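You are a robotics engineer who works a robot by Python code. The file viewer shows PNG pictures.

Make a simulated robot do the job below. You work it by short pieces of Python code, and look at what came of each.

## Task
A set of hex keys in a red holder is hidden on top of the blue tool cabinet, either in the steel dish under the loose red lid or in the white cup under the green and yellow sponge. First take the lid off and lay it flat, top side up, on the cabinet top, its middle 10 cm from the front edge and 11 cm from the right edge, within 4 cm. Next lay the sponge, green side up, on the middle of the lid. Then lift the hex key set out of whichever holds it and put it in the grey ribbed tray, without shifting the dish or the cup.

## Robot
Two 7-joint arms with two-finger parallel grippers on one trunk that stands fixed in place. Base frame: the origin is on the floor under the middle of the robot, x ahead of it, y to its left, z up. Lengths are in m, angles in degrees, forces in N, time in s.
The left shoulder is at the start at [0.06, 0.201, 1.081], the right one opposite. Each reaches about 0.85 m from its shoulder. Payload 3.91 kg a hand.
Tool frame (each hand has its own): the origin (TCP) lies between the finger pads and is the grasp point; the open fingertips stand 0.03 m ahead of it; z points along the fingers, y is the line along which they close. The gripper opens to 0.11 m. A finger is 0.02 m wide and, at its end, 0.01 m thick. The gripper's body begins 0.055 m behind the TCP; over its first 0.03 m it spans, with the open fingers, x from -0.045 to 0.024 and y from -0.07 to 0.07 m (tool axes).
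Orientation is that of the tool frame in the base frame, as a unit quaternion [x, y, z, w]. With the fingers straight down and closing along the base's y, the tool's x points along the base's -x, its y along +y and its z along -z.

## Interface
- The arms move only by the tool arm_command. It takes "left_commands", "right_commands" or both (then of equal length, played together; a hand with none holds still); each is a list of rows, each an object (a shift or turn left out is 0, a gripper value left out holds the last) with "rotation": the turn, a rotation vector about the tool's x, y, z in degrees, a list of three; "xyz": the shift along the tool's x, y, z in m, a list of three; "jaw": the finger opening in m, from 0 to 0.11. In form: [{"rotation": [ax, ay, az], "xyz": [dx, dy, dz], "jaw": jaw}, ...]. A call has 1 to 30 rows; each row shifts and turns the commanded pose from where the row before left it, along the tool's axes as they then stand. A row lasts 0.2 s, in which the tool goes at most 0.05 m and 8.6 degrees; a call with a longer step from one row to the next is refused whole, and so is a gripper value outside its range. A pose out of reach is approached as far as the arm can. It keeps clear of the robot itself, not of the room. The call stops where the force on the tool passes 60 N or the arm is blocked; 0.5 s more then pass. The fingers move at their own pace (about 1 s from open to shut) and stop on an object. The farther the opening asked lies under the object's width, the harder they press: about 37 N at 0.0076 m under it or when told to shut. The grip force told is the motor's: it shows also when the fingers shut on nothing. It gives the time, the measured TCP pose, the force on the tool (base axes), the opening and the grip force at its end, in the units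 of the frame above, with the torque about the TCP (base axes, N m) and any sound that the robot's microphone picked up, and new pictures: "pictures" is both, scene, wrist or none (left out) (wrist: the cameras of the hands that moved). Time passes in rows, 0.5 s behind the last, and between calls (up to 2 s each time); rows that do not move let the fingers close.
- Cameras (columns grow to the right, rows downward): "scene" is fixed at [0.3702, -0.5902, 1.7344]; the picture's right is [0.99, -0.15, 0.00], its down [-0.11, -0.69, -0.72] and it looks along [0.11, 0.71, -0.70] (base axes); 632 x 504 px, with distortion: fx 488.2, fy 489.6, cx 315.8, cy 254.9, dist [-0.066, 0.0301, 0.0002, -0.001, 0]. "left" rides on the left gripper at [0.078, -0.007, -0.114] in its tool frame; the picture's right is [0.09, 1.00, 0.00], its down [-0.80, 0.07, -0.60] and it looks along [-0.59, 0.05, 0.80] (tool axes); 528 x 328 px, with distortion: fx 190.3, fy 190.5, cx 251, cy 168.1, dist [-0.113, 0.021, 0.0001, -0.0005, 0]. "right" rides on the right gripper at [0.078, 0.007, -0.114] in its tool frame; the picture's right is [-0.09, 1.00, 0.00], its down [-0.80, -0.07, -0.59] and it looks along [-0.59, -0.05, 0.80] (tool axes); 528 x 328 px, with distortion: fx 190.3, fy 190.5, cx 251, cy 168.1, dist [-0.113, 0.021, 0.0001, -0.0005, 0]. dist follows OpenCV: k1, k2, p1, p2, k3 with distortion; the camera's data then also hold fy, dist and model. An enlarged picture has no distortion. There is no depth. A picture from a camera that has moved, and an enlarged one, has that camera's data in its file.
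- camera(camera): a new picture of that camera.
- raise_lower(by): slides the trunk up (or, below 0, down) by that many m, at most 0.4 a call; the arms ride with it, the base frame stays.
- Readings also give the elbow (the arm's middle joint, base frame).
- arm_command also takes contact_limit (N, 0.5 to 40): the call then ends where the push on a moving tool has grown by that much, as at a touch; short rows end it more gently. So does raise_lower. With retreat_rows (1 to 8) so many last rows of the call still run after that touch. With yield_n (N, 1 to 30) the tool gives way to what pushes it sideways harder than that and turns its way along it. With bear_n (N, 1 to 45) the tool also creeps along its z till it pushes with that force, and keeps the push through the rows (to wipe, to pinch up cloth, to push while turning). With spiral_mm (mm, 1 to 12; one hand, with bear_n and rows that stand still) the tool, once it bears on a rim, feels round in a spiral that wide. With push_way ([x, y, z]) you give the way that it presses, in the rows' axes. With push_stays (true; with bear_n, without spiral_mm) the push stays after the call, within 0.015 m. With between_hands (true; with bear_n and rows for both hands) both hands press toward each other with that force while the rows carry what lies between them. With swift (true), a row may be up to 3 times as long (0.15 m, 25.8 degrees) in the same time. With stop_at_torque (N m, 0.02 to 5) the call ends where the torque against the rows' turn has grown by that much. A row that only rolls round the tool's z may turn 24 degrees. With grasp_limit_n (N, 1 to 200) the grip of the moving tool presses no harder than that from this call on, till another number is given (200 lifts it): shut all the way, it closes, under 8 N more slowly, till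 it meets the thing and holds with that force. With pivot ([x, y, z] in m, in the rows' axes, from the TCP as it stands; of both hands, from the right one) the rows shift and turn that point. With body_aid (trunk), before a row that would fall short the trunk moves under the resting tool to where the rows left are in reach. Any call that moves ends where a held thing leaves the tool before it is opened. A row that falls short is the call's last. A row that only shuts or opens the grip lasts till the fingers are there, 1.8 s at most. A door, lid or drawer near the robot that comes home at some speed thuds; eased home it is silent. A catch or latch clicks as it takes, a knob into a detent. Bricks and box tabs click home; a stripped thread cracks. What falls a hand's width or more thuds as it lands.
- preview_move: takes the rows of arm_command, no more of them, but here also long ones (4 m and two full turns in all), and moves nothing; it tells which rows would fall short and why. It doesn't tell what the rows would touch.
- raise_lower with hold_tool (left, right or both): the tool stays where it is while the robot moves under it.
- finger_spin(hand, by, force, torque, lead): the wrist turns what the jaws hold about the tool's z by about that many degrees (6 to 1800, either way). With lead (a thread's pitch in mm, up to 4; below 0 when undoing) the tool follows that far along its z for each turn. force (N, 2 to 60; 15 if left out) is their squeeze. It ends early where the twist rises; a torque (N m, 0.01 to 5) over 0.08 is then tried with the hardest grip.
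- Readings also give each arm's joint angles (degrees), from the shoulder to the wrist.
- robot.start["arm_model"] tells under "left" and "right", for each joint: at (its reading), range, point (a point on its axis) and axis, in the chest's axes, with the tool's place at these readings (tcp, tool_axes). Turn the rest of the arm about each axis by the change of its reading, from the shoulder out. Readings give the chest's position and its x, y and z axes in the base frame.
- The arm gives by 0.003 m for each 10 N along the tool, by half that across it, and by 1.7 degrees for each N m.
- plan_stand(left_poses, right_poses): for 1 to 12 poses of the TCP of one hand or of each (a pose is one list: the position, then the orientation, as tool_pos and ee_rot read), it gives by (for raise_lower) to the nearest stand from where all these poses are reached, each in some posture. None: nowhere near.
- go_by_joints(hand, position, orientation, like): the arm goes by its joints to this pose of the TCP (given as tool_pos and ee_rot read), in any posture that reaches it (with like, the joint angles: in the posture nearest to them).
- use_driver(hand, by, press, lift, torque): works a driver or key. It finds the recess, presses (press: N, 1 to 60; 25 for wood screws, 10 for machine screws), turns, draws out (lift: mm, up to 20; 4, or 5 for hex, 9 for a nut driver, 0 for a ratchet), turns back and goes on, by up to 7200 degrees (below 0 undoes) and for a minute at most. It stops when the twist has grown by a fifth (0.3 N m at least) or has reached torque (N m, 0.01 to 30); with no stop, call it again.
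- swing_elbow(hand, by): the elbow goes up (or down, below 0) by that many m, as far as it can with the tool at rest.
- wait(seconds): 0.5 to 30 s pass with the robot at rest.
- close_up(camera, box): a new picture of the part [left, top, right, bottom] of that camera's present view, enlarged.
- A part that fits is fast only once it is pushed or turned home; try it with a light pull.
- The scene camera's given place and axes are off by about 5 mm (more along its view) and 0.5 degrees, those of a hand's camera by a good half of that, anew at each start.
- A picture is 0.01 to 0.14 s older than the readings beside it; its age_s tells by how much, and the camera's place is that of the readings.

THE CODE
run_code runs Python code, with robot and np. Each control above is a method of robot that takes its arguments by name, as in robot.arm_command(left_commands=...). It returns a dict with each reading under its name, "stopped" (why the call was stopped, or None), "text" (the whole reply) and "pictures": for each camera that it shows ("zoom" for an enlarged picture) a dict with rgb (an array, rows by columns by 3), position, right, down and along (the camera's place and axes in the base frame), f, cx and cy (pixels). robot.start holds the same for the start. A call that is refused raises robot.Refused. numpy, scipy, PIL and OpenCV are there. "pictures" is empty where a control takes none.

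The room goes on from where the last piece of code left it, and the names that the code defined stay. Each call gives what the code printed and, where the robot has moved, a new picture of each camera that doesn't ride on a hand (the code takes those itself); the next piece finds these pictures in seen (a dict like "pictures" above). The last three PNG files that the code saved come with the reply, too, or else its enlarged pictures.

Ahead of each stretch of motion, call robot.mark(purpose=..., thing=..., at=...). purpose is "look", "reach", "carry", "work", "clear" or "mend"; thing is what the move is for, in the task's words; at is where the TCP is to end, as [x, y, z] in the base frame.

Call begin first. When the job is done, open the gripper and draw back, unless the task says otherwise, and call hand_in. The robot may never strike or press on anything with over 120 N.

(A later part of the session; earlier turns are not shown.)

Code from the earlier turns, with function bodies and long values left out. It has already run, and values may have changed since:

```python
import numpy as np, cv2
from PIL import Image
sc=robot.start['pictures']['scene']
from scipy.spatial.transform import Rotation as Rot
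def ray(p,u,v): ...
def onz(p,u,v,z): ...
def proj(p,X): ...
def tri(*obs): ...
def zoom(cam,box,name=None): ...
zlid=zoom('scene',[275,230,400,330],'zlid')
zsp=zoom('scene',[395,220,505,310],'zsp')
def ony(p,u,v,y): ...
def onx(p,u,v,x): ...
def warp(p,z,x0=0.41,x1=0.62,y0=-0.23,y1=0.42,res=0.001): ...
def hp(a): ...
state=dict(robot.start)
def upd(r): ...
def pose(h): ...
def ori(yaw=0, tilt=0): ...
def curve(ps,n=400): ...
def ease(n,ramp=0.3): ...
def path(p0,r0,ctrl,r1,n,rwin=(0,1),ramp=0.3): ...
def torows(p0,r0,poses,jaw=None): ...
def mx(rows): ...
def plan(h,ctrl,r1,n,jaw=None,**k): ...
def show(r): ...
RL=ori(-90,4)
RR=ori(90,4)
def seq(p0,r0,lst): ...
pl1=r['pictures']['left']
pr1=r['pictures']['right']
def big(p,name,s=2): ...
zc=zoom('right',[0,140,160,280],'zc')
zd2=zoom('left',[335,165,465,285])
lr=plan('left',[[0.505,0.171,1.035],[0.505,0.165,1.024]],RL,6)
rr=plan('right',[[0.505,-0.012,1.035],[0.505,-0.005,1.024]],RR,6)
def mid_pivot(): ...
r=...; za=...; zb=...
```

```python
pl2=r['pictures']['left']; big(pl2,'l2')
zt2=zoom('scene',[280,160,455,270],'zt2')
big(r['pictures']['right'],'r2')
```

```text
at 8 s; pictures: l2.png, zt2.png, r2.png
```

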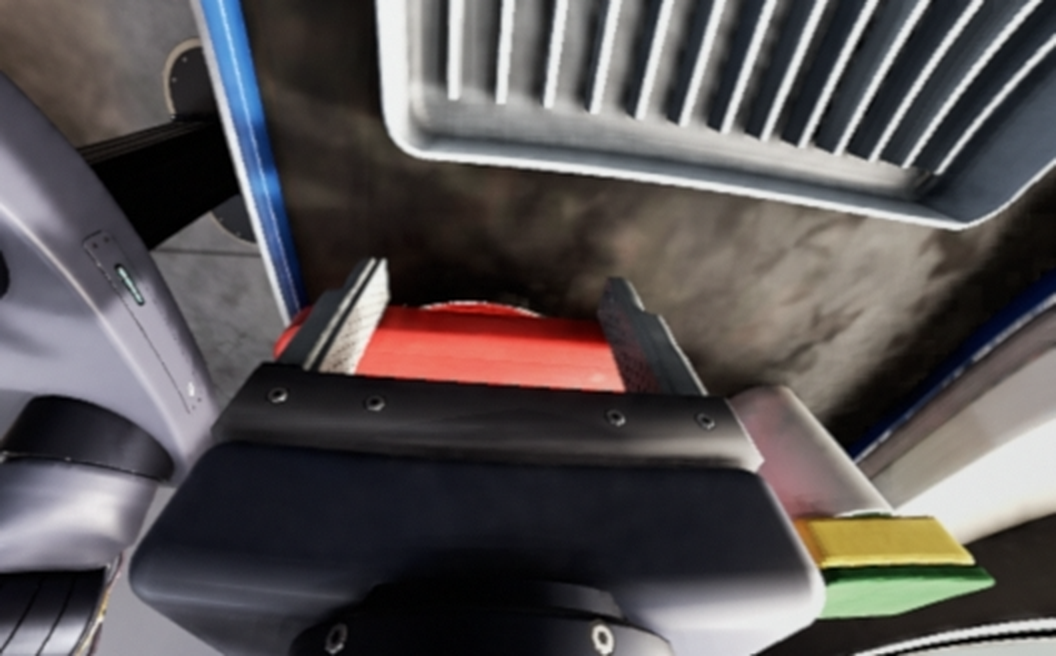

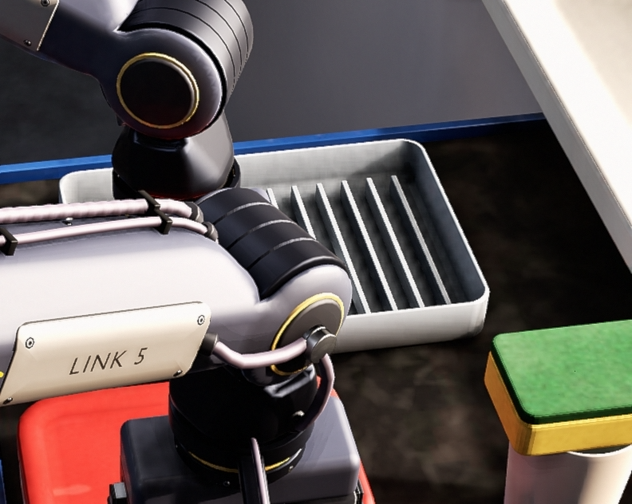

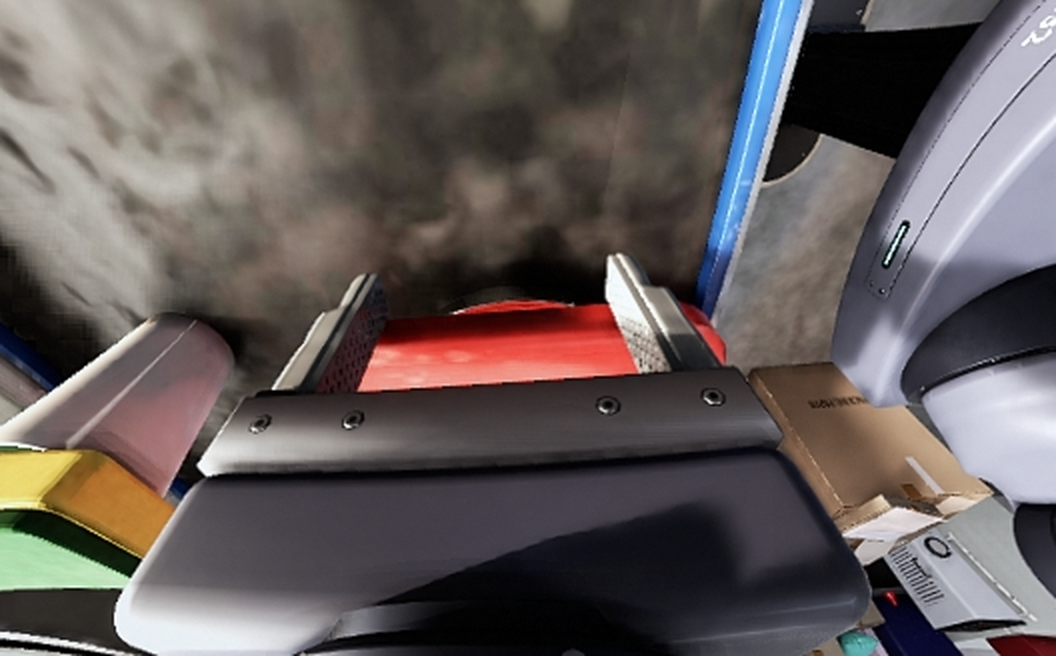

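```python
print('tray now',[onz(zt2,*uv,0.987) for uv in [(62,175),(418,142),(487,297)]])
def both_shift(ctrl,n,**k):
    out=[]
    for h in('left','right'):
        p0,r0=pose(h); out.append(plan(h,[p0+np.array(c) for c in ctrl],r0,n,**k))
    return out
lr,rr=both_shift([[0,0,0.037],[0,-0.05,0.037],[0,-0.17,0.037],[0,-0.212,0.03],[0,-0.212,-0.024]],26,ramp=0.25)
print(mx(lr))
robot.mark(purpose='carry',thing='red lid',at=[0.507,-0.213,0.99])
r=robot.arm_command(left_commands=lr,right_commands=rr,bear_n=10,between_hands=True,pivot=mid_pivot(),pictures='wrist'); show(r)
big(r['pictures']['left'],'l3');big(r['pictures']['right'],'r3')
pl3=r['pictures']['left']; pr3=r['pictures']['right']
zs=zoom('scene',[270,240,430,450],'zs')
```

```text
tray now [array([0.4728, 0.3927, 0.987 ]), array([0.7302, 0.3929, 0.987 ]), array([0.7292, 0.2221, 0.987 ])]
(np.float64(0.01387830782192123), np.float64(0.0))
clock: 14.0
left_tool_pos: [0.5059, -0.0961, 1.0064]
left_ee_rot: [0.705, 0.708, -0.02, 0.034]
left_ft_force: [-2.7, 10.3, 9.7]
left_ft_torque: [-0.36, -0.66, -0.04]
left_gripper_width: 0.0946
left_grasp_force: 0.0
left_joint angles: [-26.6, 55.5, 15.6, 68.2, -28.0, 68.7, -40.6]
left_elbow: [0.3063, 0.1509, 1.3054]
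right_tool_pos: [0.5065, -0.1723, 0.9999]
right_ee_rot: [0.707, -0.705, -0.034, -0.035]
right_ft_force: [-0.6, -9.8, 4.6]
right_ft_torque: [0.89, -0.03, 0.03]
right_gripper_width: 0.0951
right_grasp_force: 0.0
right_joint angles: [-15.8, 34.0, -13.2, 89.5, -8.5, 58.6, -81.0]
right_elbow: [0.2416, -0.25, 1.361]
left joints allow a turn about the tool's z of: [140.0, -140.0]
right joints allow a turn about the tool's z of: [140.0, -110.0]
trunk travel left (down, up): [-0.525, 0.065]
chest position: [0.0014, -0.0011, 1.0804]
chest axes: [[1.0, -0.0001, -0.0012], [0.0001, 1.0, 0.0005], [0.0012, -0.0005, 1.0]]
at 14 s; pictures: scene, l3.png, r3.png, zs.png
```

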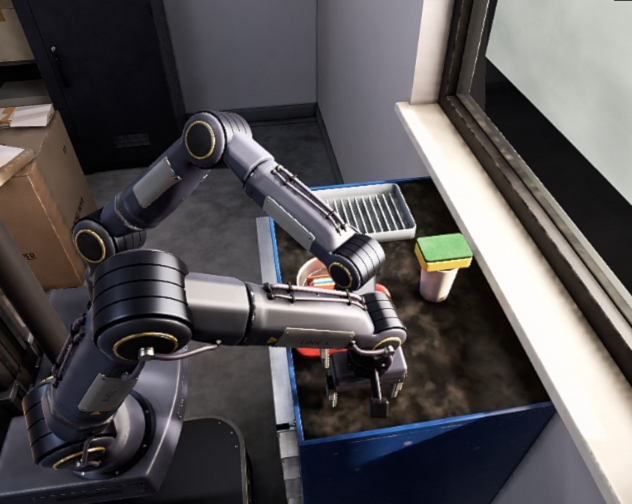

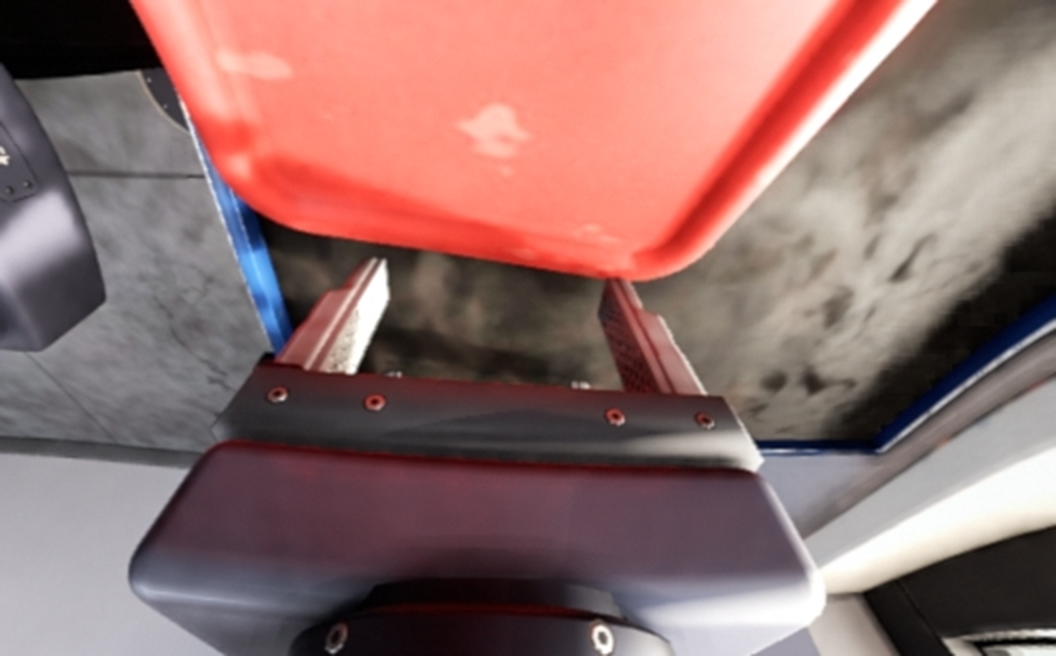

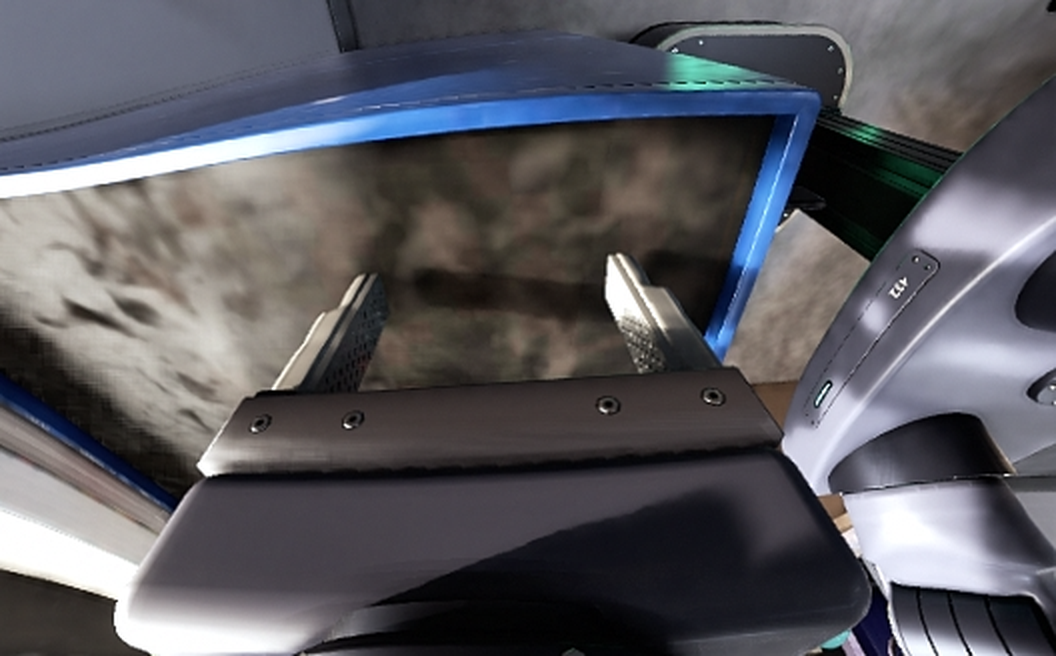

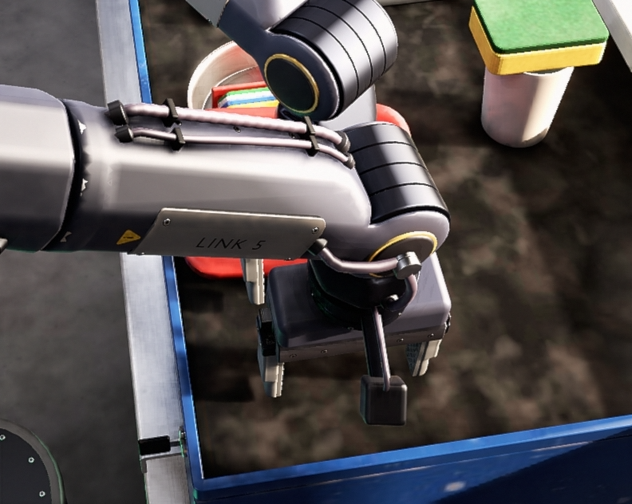

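```python
print(r['stopped'])
za=zoom('left',[230,90,390,190],'za')
zb=zoom('scene',[280,250,400,320],'zb')
zc=zoom('scene',[285,325,415,420],'zc')
```

```text
None
at 14 s; pictures: za.png, zb.png, zc.png
```

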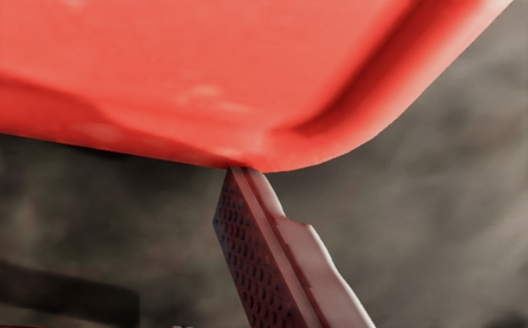

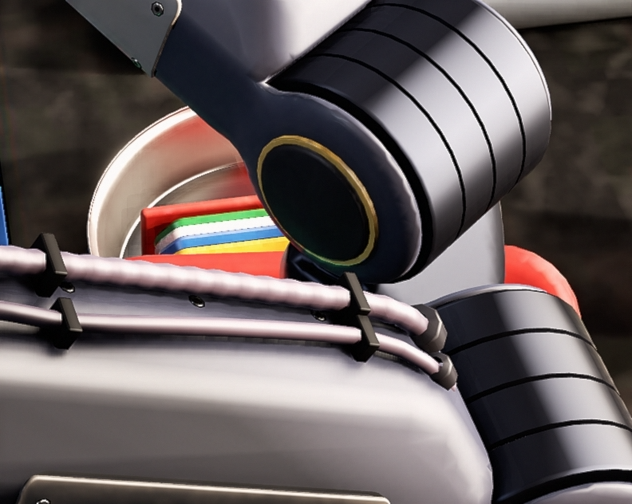

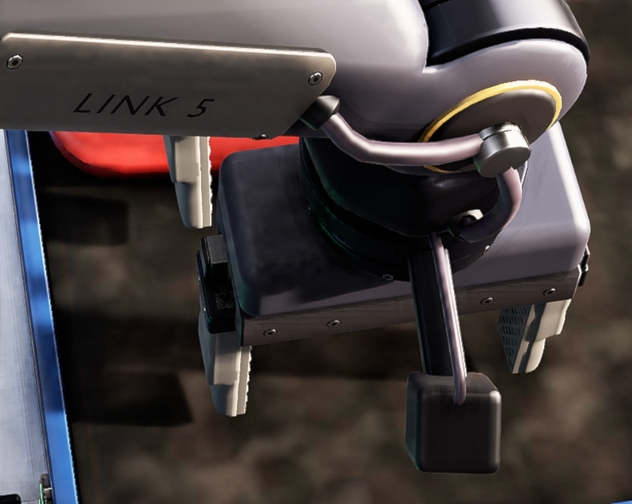

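```python
from scipy.optimize import least_squares
# lid features in the lid's frame, from the first scene enlargement
c0=np.array([0.508,0.079,1.0103])
feat={'c':onz(zlid,300,252,1.0103)-c0,'s':onz(zlid,126,257,1.0103)-c0,'d':onz(zlid,325,276,1.0103)-c0,'e':onz(zlid,426,297,1.0103)-c0,'f':onz(zlid,378,330,1.0135)-c0,'g':onz(zlid,460,323,1.0135)-c0}
print(feat)
obs={'c':(492/2,130/2),'s':(254/2,64/2),'d':(505/2,171/2),'e':(585/2,229/2),'f':(522/2,250/2)}
def res(x):
    Rm=Rot.from_rotvec(x[3:]); return np.concatenate([proj(pl3,x[:3]+Rm.apply(feat[k]))-obs[k] for k in obs])
s=least_squares(res,[0.5,-0.025,1.0,0.35,0,0]); print(s.x[:3],Rot.from_rotvec(s.x[3:]).as_euler('xyz',degrees=True),s.fun)
def outline(hx=0.096,hy=0.070,rc=0.028,z=0,n=8):
    P=[]
    for sx,sy,a0 in((1,1,0),(-1,1,90),(-1,-1,180),(1,-1,270)):
        for a in np.radians(np.linspace(a0,a0+90,n)): P.append([sx*(hx-rc)+rc*np.cos(a),sy*(hy-rc)+rc*np.sin(a),z])
    return np.array(P+[P[0]])
def draw(p,curves,name,s=1):
    im=cv2.resize(p['rgb'],None,fx=s,fy=s,interpolation=cv2.INTER_CUBIC).copy()
    for C in curves:
        pts=np.array([(proj(p,X)+.5)*s-.5 for X in C]); cv2.polylines(im,[np.round(pts*8).astype(np.int32)],False,(0,255,255),1,cv2.LINE_AA,3)
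    Image.fromarray(im).save(name+'.png')
def circ(c,rad,n=48): 
    a=np.linspace(0,2*np.pi,n); return np.array(c)+rad*np.stack([np.cos(a),np.sin(a),0*a],1)
Rm=Rot.from_rotvec(s.x[3:]); C=[s.x[:3]+Rm.apply(outline(z=z)) for z in(0.001,-0.013)]+[circ([0.506,0.077,0.997],0.074)]
draw(zs,C,'o1',2); draw(zb,C,'o2')
```

```text
{'c': array([ 0.0003, -0.0136,  0.    ]), 's': array([-0.0689, -0.0058,  0.    ]), 'd': array([ 0.0078, -0.0278,  0.    ]), 'e': array([ 0.045 , -0.0447,  0.    ]), 'f': array([ 0.0222, -0.0614,  0.0032]), 'g': array([ 0.0543, -0.0627,  0.0032])}
[ 0.4991 -0.0229  0.9892] [19.1158  2.4263 -6.9197] [-0.2534  0.2687  0.1722 -0.3029 -0.0708  0.7192  0.8318 -1.1491 -0.6948
  0.433 ]
at 14 s; pictures: o1.png, o2.png
```

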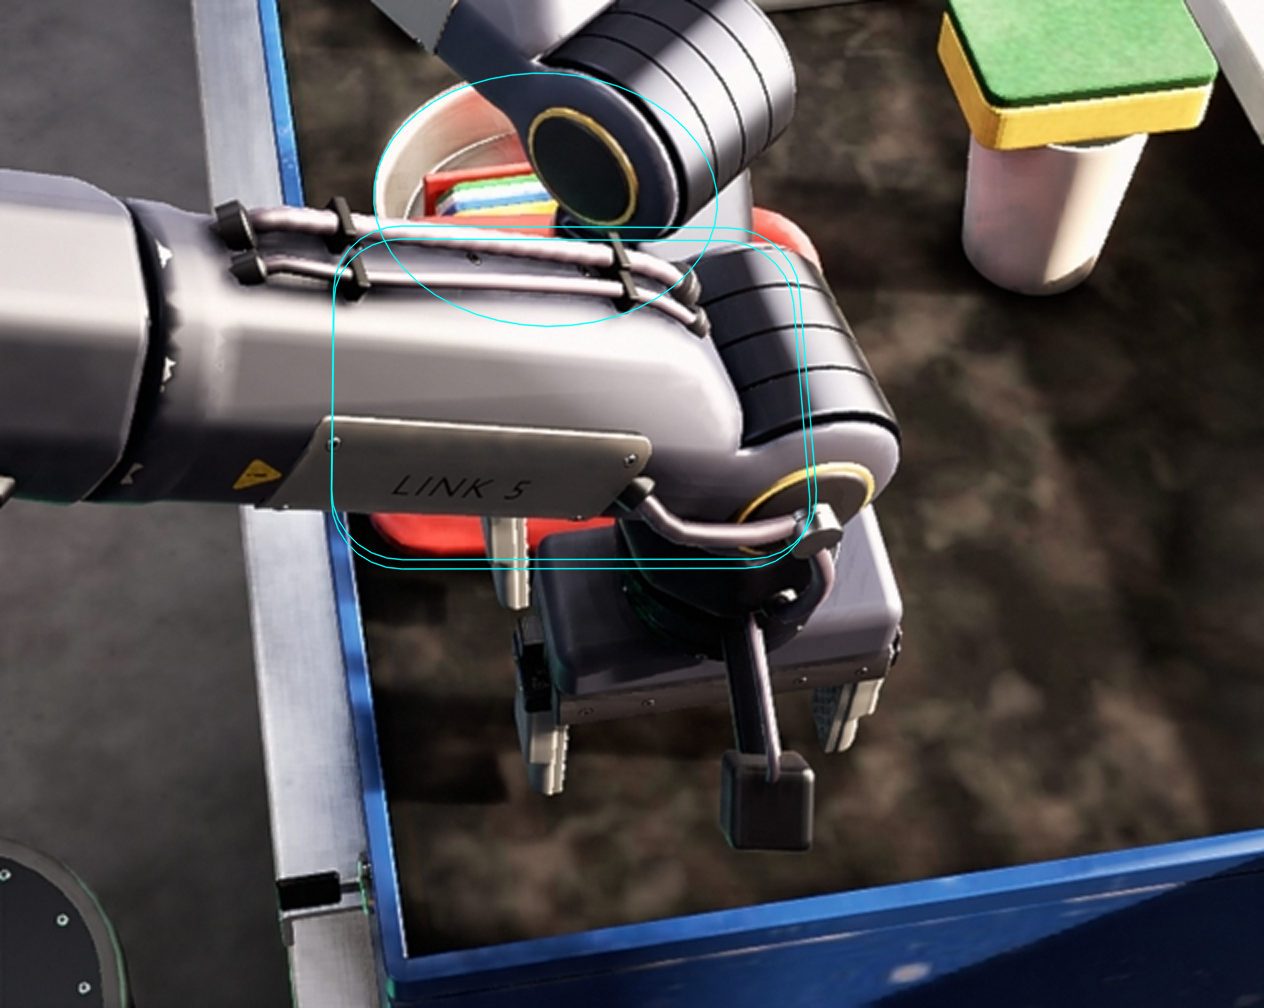

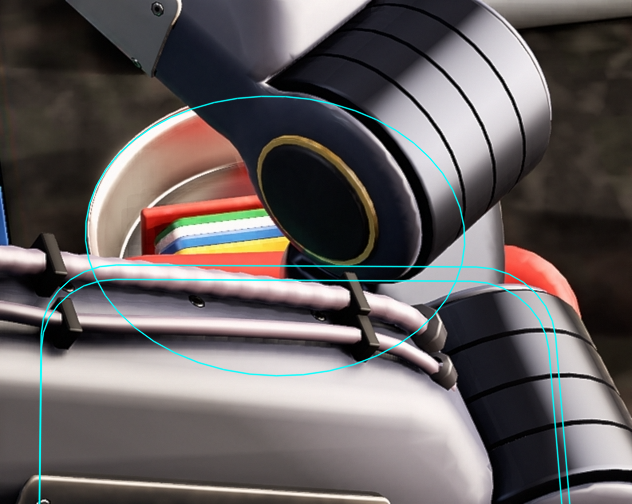

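```python
AM=robot.start['arm_model']
def fk(h,q,chest=None):
    m=AM[h]; chest=np.array(state['chest position']) if chest is None else np.array(chest)
    Rm=np.eye(3); t=np.zeros(3); pts=[]
    for i in range(7):
        p=np.array(m['point'][i]); a=np.array(m['axis'][i]); pts.append(Rm@p+t+chest)
        Ri=Rot.from_rotvec(a/np.linalg.norm(a)*np.radians(q[i]-m['at'][i])).as_matrix()
        t=t+Rm@(p-Ri@p); Rm=Rm@Ri
    return Rm@np.array(m['tcp'])+t+chest, Rot.from_matrix(Rm@np.array(m['tool_axes']).T), np.array(pts)
for h in('left','right'):
    p,rr_,pts=fk(h,state[h+'_joint angles']); print(p,pose(h)[0],(rr_.inv()*pose(h)[1]).magnitude()*57.3,pts[3])
def ik(h,p,rt,q0,chest=None,w=1e-4):
    lim=np.array(AM[h]['range'])
    def f(q):
        a,b,_=fk(h,q,chest); return np.r_[(a-p),0.2*(b.inv()*rt).as_rotvec(),w*np.radians(q-q0)*10]
    s=least_squares(f,np.clip(q0,lim[:,0]+3,lim[:,1]-3),bounds=(lim[:,0]+2,lim[:,1]-2)); return s.x,np.linalg.norm(s.fun[:6])
def pinch(h,yaw,pitch,roll):
    base=np.array([[0,0,1],[1,0,0],[0,1,0.]]) if h=='left' else np.array([[0,0,1],[-1,0,0],[0,-1,0.]])
    return Rot.from_euler('x',roll,degrees=True)*Rot.from_euler('z',yaw,degrees=True)*Rot.from_euler('y',pitch,degrees=True)*Rot.from_matrix(base)
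for h,yaws in(('left',(-20,-10,0)),('right',(0,15))):
  for yaw in yaws:
    q=np.array(state[h+'_joint angles'],float); p0,r0=pose(h)
    W=[(np.array([0.42,0.0 if h=='left' else -0.1,1.13]),pinch(h,yaw,55,10)),(np.array([0.38,0.022,1.01]),pinch(h,yaw,10,20)),(np.array([0.408,0.022,1.004]),pinch(h,yaw,10,20)),(np.array([0.41,-0.04,1.03]),pinch(h,yaw,10,5)),(np.array([0.41,-0.09,0.985]),pinch(h,yaw,10,0)),(np.array([0.40,-0.09,1.0]),pinch(h,yaw,38,0))]
    print(h,yaw)
    for p,rt in W:
        q,e=ik(h,p,rt,q); print('  ',q.round(0),round(e,4),fk(h,q)[2][3].round(2))
print('chest front',tri((sc,186,345),(pr3,807/2,330/2)),[onz(pr3,u/2,v/2,0.9) for u,v in[(790,420),(850,260),(960,150)]])
```

```text
[ 0.5053 -0.0963  1.008 ] [ 0.5059 -0.0961  1.0064] 0.22373276603723133 [0.3088 0.1483 1.3037]
[ 0.5055 -0.1733  1.0006] [ 0.5065 -0.1723  0.9999] 0.1946866601761446 [ 0.2416 -0.2508  1.3617]
left -20
   [-31.  18.  18. 108. -51.  54. -41.] 0.0 [0.15 0.26 1.4 ]
   [ -15.   46.   27.  148. -150.   88.   38.] 0.0 [0.3  0.22 1.32]
   [ -12.   46.   24.  144. -155.   83.   36.] 0.0 [0.3  0.23 1.32]
   [ -16.   50.   32.  138. -152.   86.   45.] 0.0 [0.31 0.21 1.31]
   [ -21.   65.   29.  129. -157.   94.   50.] 0.0 [0.35 0.15 1.25]
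   [ -12.   52.   48.  124. -120.   68.   25.] 0.0 [0.32 0.22 1.29]
left -10
   [-35.  20.  16. 107. -55.  60. -28.] 0.0 [0.16 0.25 1.4 ]
   [ -32.   50.   17.  144. -136.   94.   49.] 0.0 [0.28 0.15 1.33]
   [ -29.   50.   14.  141. -142.   90.   47.] 0.0 [0.28 0.16 1.33]
   [ -32.   50.   22.  134. -137.   89.   53.] 0.0 [0.28 0.15 1.33]
   [ -35.   64.   21.  125. -139.   94.   60.] 0.0 [0.31 0.09 1.28]
   [ -24.   50.   38.  121. -111.   69.   34.] 0.0 [0.29 0.17 1.32]
left 0
   [-39.  23.  14. 105. -58.  66. -16.] 0.0 [0.16 0.23 1.4 ]
   [ -45.   53.   10.  139. -122.   96.   56.] 0.0 [0.25 0.09 1.34]
   [ -42.   54.    7.  136. -128.   93.   54.] 0.0 [0.26 0.1  1.33]
   [ -44.   52.   14.  128. -123.   90.   58.] 0.0 [0.25 0.1  1.34]
   [ -46.   64.   14.  119. -123.   93.   64.] 0.0 [0.27 0.04 1.29]
   [ -34.   50.   29.  116. -102.   71.   39.] 0.0 [0.27 0.14 1.34]
right 0
   [-32.   2.  -2. 119. -41.  39. -35.] 0.0 [ 0.07 -0.31  1.4 ]
   [ -48.   55.   10.  136. -126.   92.   93.] 0.0 [ 0.24 -0.08  1.34]
   [ -45.   55.    7.  133. -131.   89.   92.] 0.0 [ 0.26 -0.09  1.33]
   [ -43.   44.    1.  141. -134.   85.   78.] 0.0 [ 0.23 -0.13  1.36]
   [ -37.   54.   -6.  145. -145.   93.   85.] 0.0 [ 0.28 -0.12  1.32]
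   [ -37.   25.   -3.  141. -122.   45.   52.] 0.0 [ 0.17 -0.23  1.4 ]
right 15
   [-27.   0.  -2. 120. -26.  31. -65.] 0.0 [ 0.06 -0.32  1.4 ]
   [-62.  57. -14. 142.  35. -88. -70.] 0.0 [ 0.2  -0.03  1.34]
   [-58.  58. -17. 138.  30. -86. -70.] 0.0 [ 0.21 -0.03  1.33]
   [-58.  46. -29. 146.  19. -77. -82.] 0.0 [ 0.19 -0.09  1.37]
   [-47.  58. -33. 149.   8. -91. -78.] 0.0 [ 0.26 -0.07  1.32]
   [-65.  27. -46. 144.  10. -28. -95.] 0.0 [ 0.12 -0.18  1.41]
chest front (array([0.1729, 0.0598, 0.8149]), [0.0292, 0.0292]) [array([0.2351, 0.0618, 0.9   ]), array([ 0.273 , -0.1249,  0.9   ]), array([ 0.2421, -0.1954,  0.9   ])]
at 14 s; pictures: none, as the robot has not moved
```

```python
# finger profile from the right camera (plane x=+0.01 of the tool)
pR,rR=pose('right')
def in_tool(p,u,v,h,xplane=0.01):
    t,rt=pose(h); o,d=ray(p,u,v); o=rt.inv().apply(o-t); d=rt.inv().apply(d); return o+d*(xplane-o[0])/d[0]
zq=zoom('right',[290,115,380,200],'zq')
RP=pinch('right',0,8,20)
RS=ori(0,25)
print(RS.as_matrix())
lr=plan('left',[[0.506,-0.094,1.09],[0.53,0.0,1.17],[0.64,0.05,1.19]],RS,26,rwin=(0.2,1),jaw=0.095)
rr=plan('right',[[0.50,-0.205,1.09],[0.41,-0.17,1.14],[0.37,-0.06,1.10],[0.365,-0.01,1.06]],RP,26,rwin=(0.2,0.95),jaw=[None]*8+[0.038]*18)
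print(mx(lr),mx(rr))
pv=robot.preview_move(left_commands=lr,right_commands=rr); print(pv['text'])
```

```text
[[-0.9063  0.      0.4226]
 [ 0.      1.      0.    ]
 [-0.4226  0.     -0.9063]]
(np.float64(0.015354302361227617), np.float64(5.942271399052723)) (np.float64(0.01888854647663499), np.float64(5.756944802584093))
every row is in reach
at 14 s; pictures: scene, zq.png
```

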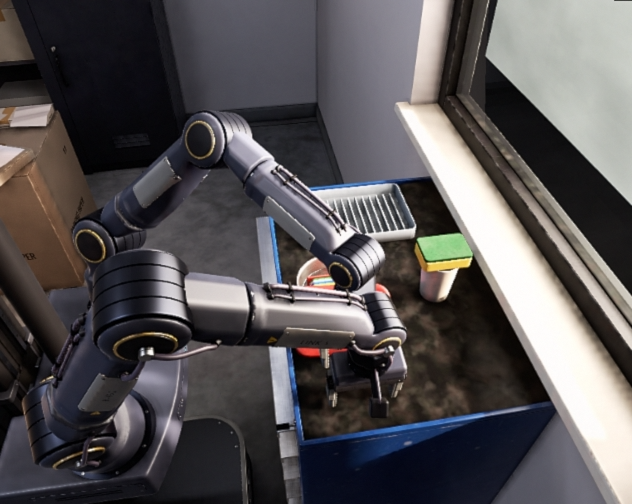

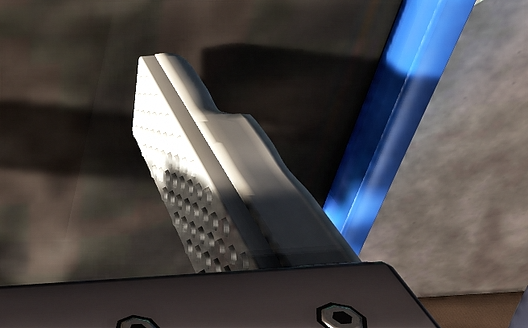

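```python
for uv in [(139,56),(175,55),(217,112),(250,115),(285,165),(325,205),(360,262),(232,270)]:
    print(uv,in_tool(zq,*uv,'right'))
def boxpts(lo,hi,n=6):
    g=np.stack(np.meshgrid(*[np.linspace(a,b,n) for a,b in zip(lo,hi)]),-1).reshape(-1,3); return g
def handpts(jaw):
    j=jaw/2
    return np.vstack([boxpts([-.045,-.07,-.085],[.024,.07,-.055],8),boxpts([-.045,-.07,-.13],[.035,.07,-.085],8),boxpts([-.045,-.045,-.25],[.045,.045,-.13]),boxpts([.06,-.025,-.14],[.10,.025,-.10],4),
      boxpts([-.01,j,0.008],[.01,j+.01,.03],3),boxpts([-.01,-j-.01,0.008],[.01,-j,.03],3),boxpts([-.01,j,-.055],[.01,j+.017,.008],4),boxpts([-.01,-j-.017,-.055],[.01,-j,.008],4)])
def play(h,rows):
    p,r=pose(h); out=[]
    for w in rows:
        p=p+r.apply(w.get('xyz',[0,0,0])); r=r*Rot.from_rotvec(w.get('rotation',[0,0,0]),degrees=True); out.append((p,r))
    return out
from scipy.spatial import cKDTree
def boxdist(P,lo,hi): return np.linalg.norm(np.maximum(np.maximum(np.array(lo)-P,P-np.array(hi)),0),axis=1).min()
OB={'cab':([0.394,-0.243,0],[0.85,0.44,0.955]),'rim':([0.394,-0.243,0],[0.402,0.44,0.962]),'handle':([0.358,-0.2,0],[0.4,0.39,0.923]),'key':([0.353,-0.207,0.92],[0.4,-0.18,0.95]),'cup':([0.668,0.012,0.95],[0.77,0.088,1.092]),'lid':([0.41,-0.095,0.95],[0.61,0.06,1.02])}
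for i,((a,ra),(b,rb)) in enumerate(zip(play('left',lr),play('right',rr))):
    A=a+ra.apply(handpts(.095)); B=b+rb.apply(handpts(.095 if i<12 else .04))
    if i%2==0: print(i,a,b,round(cKDTree(A).query(B)[0].min(),3),{k:round(boxdist(B,*v),3) for k,v in OB.items() if k in('cab','lid')},round(boxdist(A,*OB['cup']),3),round(boxdist(A,*OB['lid']),3))
```

```text
(139, 56) [0.01   0.0451 0.0305]
(175, 55) [0.01   0.0528 0.0296]
(217, 112) [0.01   0.0537 0.0033]
(250, 115) [0.01   0.0592 0.0012]
(285, 165) [ 0.01   0.059 -0.016]
(325, 205) [ 0.01    0.0605 -0.0276]
(360, 262) [ 0.01    0.0595 -0.0409]
(232, 270) [ 0.01    0.042  -0.0409]
0 [ 0.5059 -0.0961  1.0072] [ 0.5064 -0.1726  1.0008] 0.002 {'cab': np.float64(0.015), 'lid': np.float64(0.055)} 0.115 0.0
2 [ 0.506  -0.0955  1.0153] [ 0.5056 -0.1759  1.0102] 0.001 {'cab': np.float64(0.024), 'lid': np.float64(0.064)} 0.115 0.0
4 [ 0.5069 -0.0922  1.0339] [ 0.5026 -0.183   1.0322] 0.011 {'cab': np.float64(0.046), 'lid': np.float64(0.075)} 0.115 0.0
6 [ 0.51   -0.0831  1.0598] [ 0.4942 -0.1909  1.0641] 0.028 {'cab': np.float64(0.078), 'lid': np.float64(0.084)} 0.114 0.008
8 [ 0.5161 -0.0688  1.0861] [ 0.4763 -0.1933  1.0969] 0.037 {'cab': np.float64(0.102), 'lid': np.float64(0.091)} 0.108 0.033
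10 [ 0.5252 -0.0516  1.1098] [ 0.4476 -0.1843  1.1189] 0.041 {'cab': np.float64(0.114), 'lid': np.float64(0.088)} 0.092 0.055
12 [ 0.5374 -0.0328  1.1308] [ 0.4184 -0.163   1.1285] 0.055 {'cab': np.float64(0.131), 'lid': np.float64(0.086)} 0.078 0.075
14 [ 0.5529 -0.0134  1.1489] [ 0.3973 -0.1321  1.1254] 0.091 {'cab': np.float64(0.127), 'lid': np.float64(0.07)} 0.071 0.093
16 [0.5717 0.0055 1.164 ] [ 0.3844 -0.0987  1.1136] 0.115 {'cab': np.float64(0.116), 'lid': np.float64(0.054)} 0.07 0.108
18 [0.5936 0.0232 1.1761] [ 0.3749 -0.0659  1.0976] 0.148 {'cab': np.float64(0.102), 'lid': np.float64(0.042)} 0.072 0.121
20 [0.6158 0.0376 1.1842] [ 0.3688 -0.0374  1.0802] 0.168 {'cab': np.float64(0.088), 'lid': np.float64(0.03)} 0.073 0.131
22 [0.6321 0.0463 1.1884] [ 0.366  -0.0186  1.0667] 0.18 {'cab': np.float64(0.076), 'lid': np.float64(0.022)} 0.072 0.138
24 [0.6393 0.0497 1.1899] [ 0.3651 -0.0107  1.0606] 0.188 {'cab': np.float64(0.07), 'lid': np.float64(0.02)} 0.072 0.142
at 14 s; pictures: none, as the robot has not moved
```

```python
robot.mark(purpose='mend',thing='red lid',at=[0.365,-0.01,1.06])
r=robot.arm_command(left_commands=lr,right_commands=rr,pictures='wrist'); show(r)
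pl4=r['pictures']['left']; pr4=r['pictures']['right']
big(pl4,'l4');big(pr4,'r4')
zs4=zoom('scene',[250,240,410,375],'zs4')
```

```text
clock: 19.5
left_tool_pos: [0.6427, 0.0475, 1.184]
left_ee_rot: [0.002, 0.979, 0.004, 0.206]
left_ft_force: [0.6, -0.5, -0.4]
left_ft_torque: [0.02, 0.01, 0.01]
left_gripper_width: 0.0949
left_grasp_force: 0.1
left_joint angles: [-28.5, 46.3, -5.4, 46.3, -24.7, 74.2, 24.6]
left_elbow: [0.2756, 0.1728, 1.3375]
right_tool_pos: [0.3641, -0.0056, 1.054]
right_ee_rot: [-0.454, 0.601, -0.371, 0.543]
right_ft_force: [0.4, 0.3, -0.4]
right_ft_torque: [0.02, -0.03, -0.02]
right_gripper_width: 0.0384
right_grasp_force: 0.1
right_joint angles: [-51.1, 43.5, 9.7, 142.3, -121.6, 90.3, 89.4]
right_elbow: [0.2066, -0.1138, 1.3739]
left joints allow a turn about the tool's z of: [200.0, -160.0]
right joints allow a turn about the tool's z of: [100.0, -270.0]
trunk travel left (down, up): [-0.525, 0.065]
chest position: [0.0023, -0.0002, 1.0821]
chest axes: [[1.0, 0.0, -0.0019], [0.0, 1.0, -0.0002], [0.0019, 0.0002, 1.0]]
at 20 s; pictures: scene, l4.png, r4.png, zs4.png
```

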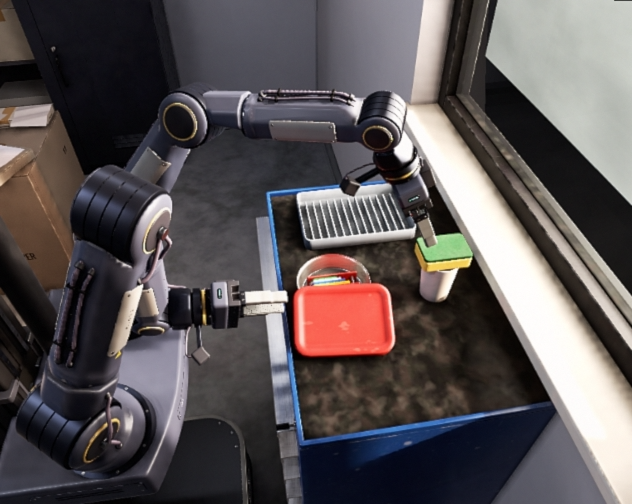

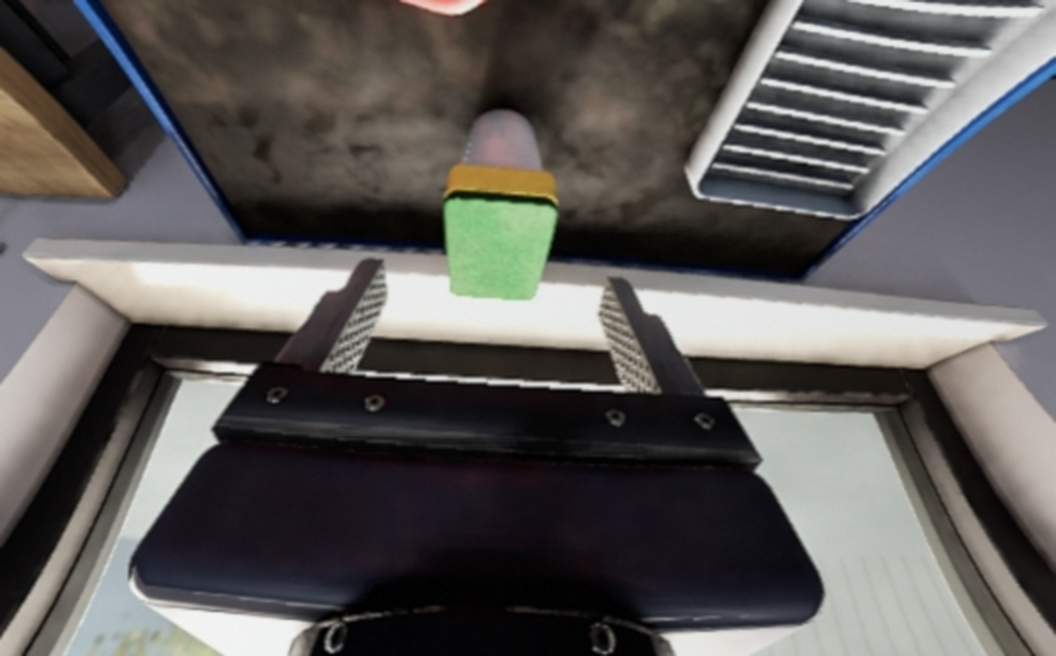

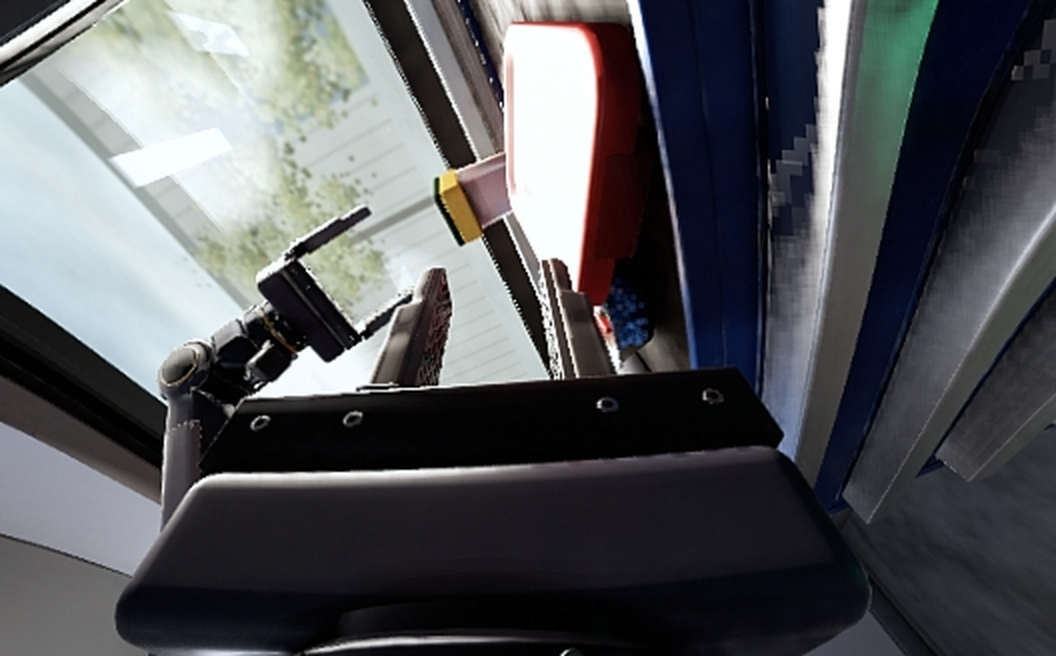

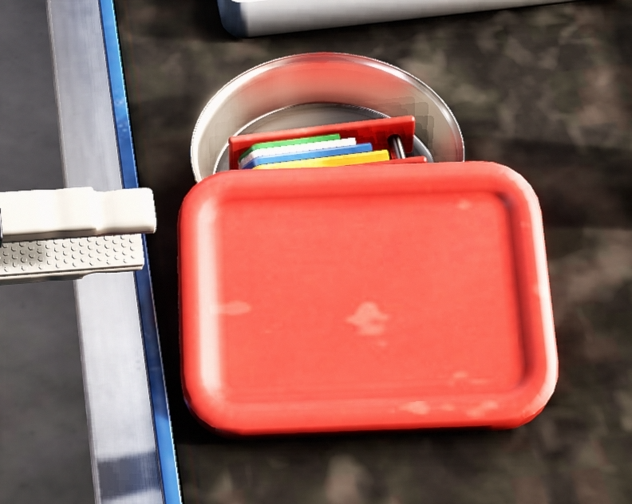

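```python
zr4=zoom('right',[225,0,385,190],'zr4')
print(zr4['f'])
zs5=zoom('scene',[280,270,410,370],'zs5')
im=zr4['rgb'].astype(float)/255; Image.fromarray((cv2.resize(im,None,fx=2,fy=2,interpolation=cv2.INTER_CUBIC).clip(0,1)**0.55*255).astype(np.uint8)).save('zr4b.png')
```

```text
288.3
at 20 s; pictures: zr4.png, zs5.png, zr4b.png
```

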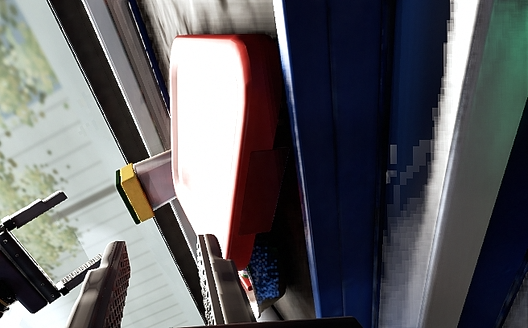

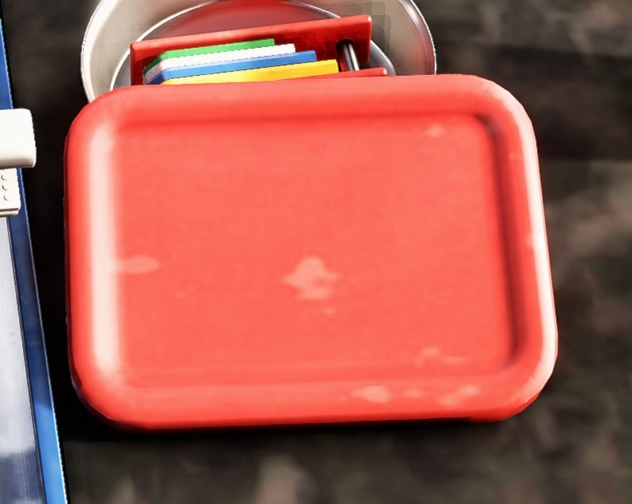

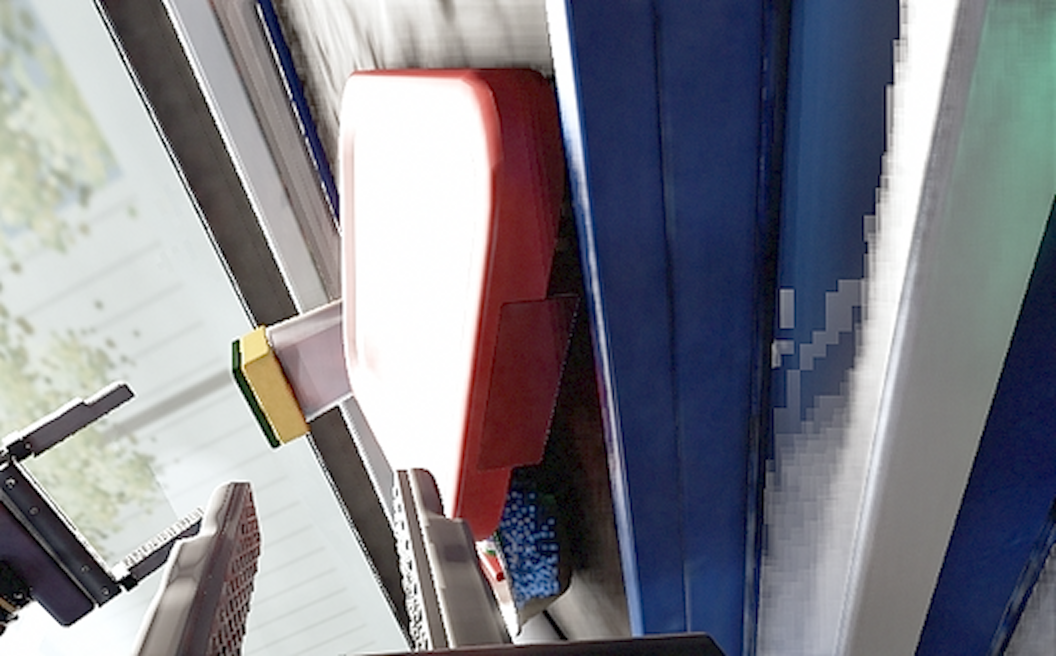

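```python
# hand camera offsets (tool axes) from the fingertips' corners seen in the raw pictures at 0.095 opening
def cam_off(p,t,rt,obs):
    def f(o):
        q=dict(p); q['position']=p['position']+rt.apply(o)
        return np.concatenate([proj(q,t+rt.apply(X))-uv for X,uv in obs]+[o*200])
    s=least_squares(f,np.zeros(3)); return s.x,s.fun
j=0.04755
tR1=np.array([0.5045,-0.0209,1.0654]); rR1=Rot.from_quat([-0.704,0.709,0.022,0.023])
oR,fr=cam_off(pr1,tR1,rR1,[([.01,-j,.03],(378/2-.25,273/2-.25)),([.01,j,.03],(609/2-.25,255/2-.25)),([-.01,-j,.03],(389/2-.25,307/2-.25)),([-.01,j,.03],(605/2-.25,296/2-.25))])
tL1=np.array([0.509,0.1766,1.0665]); rL1=Rot.from_quat([0.707,0.706,-0.026,0.026])
oL,fl=cam_off(pl1,tL1,rL1,[([.01,-j,.03],(386/2-.25,259/2-.25)),([.01,j,.03],(609/2-.25,277/2-.25)),([-.01,-j,.03],(389/2-.25,298/2-.25)),([-.01,j,.03],(599/2-.25,317/2-.25))])
print(oR,fr,oL,fl)
def cor(p,h):
    q=dict(p); q['position']=p['position']+pose(h)[1].apply(oR if h=='right' else oL); return q
zr4c=cor(zr4,'right')
feat['h']=onz(zlid,405,133,1.0103)-c0
obs=[(zs5,feat['c'],(311,278)),(zs5,feat['s'],(138,265)),(zs5,feat['d'],(329,310)),(zs5,feat['e'],(430,353)),(zs5,feat['f'],(373,394)),(zs5,feat['g'],(460,394)),(zs5,feat['h'],(436,130))]
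fl_=[([-0.0985,-0.0245,-0.0013],(502,304)),([-0.0985,-0.0245,-0.0213],(579,296)),([-0.0985,0.0245,-0.0013],(478,470)),([-0.0985,0.0245,-0.0213],(541,462))]
obs+=[(zr4c,np.array(X),(u/2-.25,v/2-.25)) for X,(u,v) in fl_]
def res(x):
    Rm=Rot.from_rotvec(x[3:]); return np.concatenate([(proj(p,x[:3]+Rm.apply(X))-uv)*(1 if p is zr4c else .6) for p,X,uv in obs])
s=least_squares(res,[0.5,-0.025,1.0,0.35,0,0]); lc=s.x[:3]; lR=Rot.from_rotvec(s.x[3:]); print(lc,lR.as_euler('xyz',degrees=True),s.fun.round(1))
C=[lc+lR.apply(outline(z=z)) for z in(0.002,-0.013)]+[circ([0.506,0.077,0.997],0.074)]
draw(zs4,C,'o1',2); draw(zr4c,C,'o2',2)
for y in(0.034,0.044,0.054): print(lc+lR.apply([-0.096,y,-0.005]))
```

```text
[-0.0002  0.0051 -0.    ] [ 0.0356 -0.9359 -0.3522 -0.9603  0.5205  2.1638  0.0285 -0.11   -0.0453
  1.0142 -0.0078] [ 0.0028  0.0022 -0.001 ] [-0.2555 -0.0516  0.2549 -0.224   0.1759  0.9846 -0.0694 -0.7764  0.5676
  0.4452 -0.1912]
[ 0.5126 -0.0138  0.9852] [21.303   3.4481 -5.3729] [-0.3 -1.2 -0.7 -3.9  1.4  0.4 -1.7 -0.9  0.7 -1.2 -2.6  0.1  0.4  1.6
  1.7 -1.3 -0.8  0.5  0.4 -3.1 -1.3 -1.7]
[0.4208 0.0284 0.9987]
[0.4219 0.0377 1.0023]
[0.423  0.0469 1.0059]
at 20 s; pictures: o1.png, o2.png
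```

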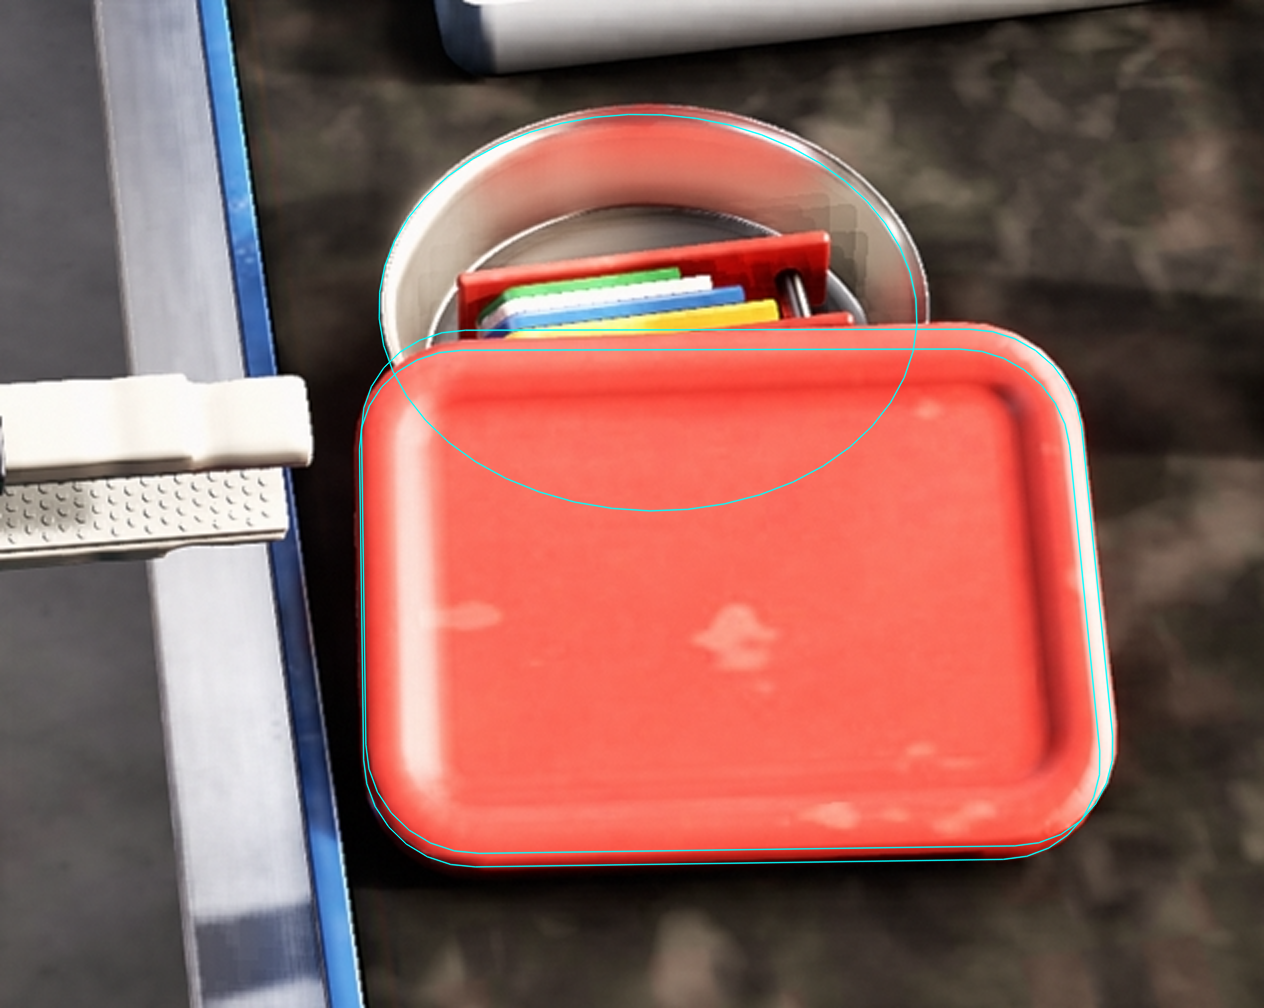

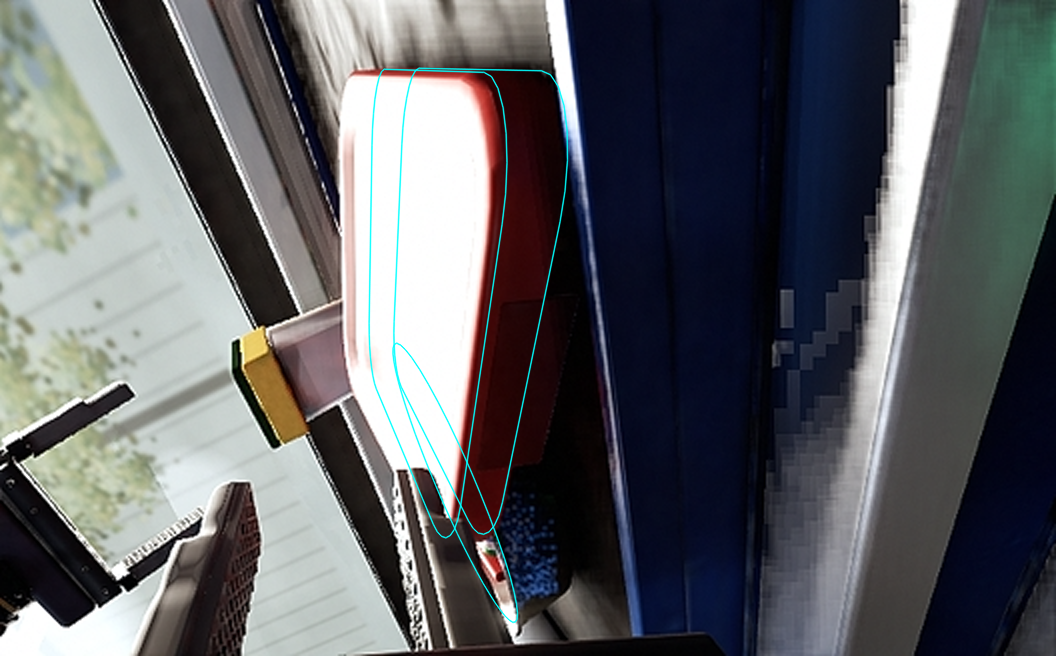

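```python
zA=zoom('scene',[245,278,305,326])
zB=zoom('scene',[400,200,470,256])
def fingers(h,j):
    t,rt=pose(h); C=[]
    for sg in(1,-1):
        a=j/2*sg; b=(j/2+0.01)*sg
        C.append(t+rt.apply([[.01,a,0],[.01,a,.03],[-.01,a,.03],[-.01,a,0]]))
        C.append(t+rt.apply([[.01,b,0.003],[.01,b,.03],[-.01,b,.03],[-.01,b,0.003]]))
    return C
draw(zA,fingers('right',0.0384),'o1'); draw(zB,fingers('left',0.0949),'o2')
```

```text
at 20 s; pictures: o1.png, o2.png
```

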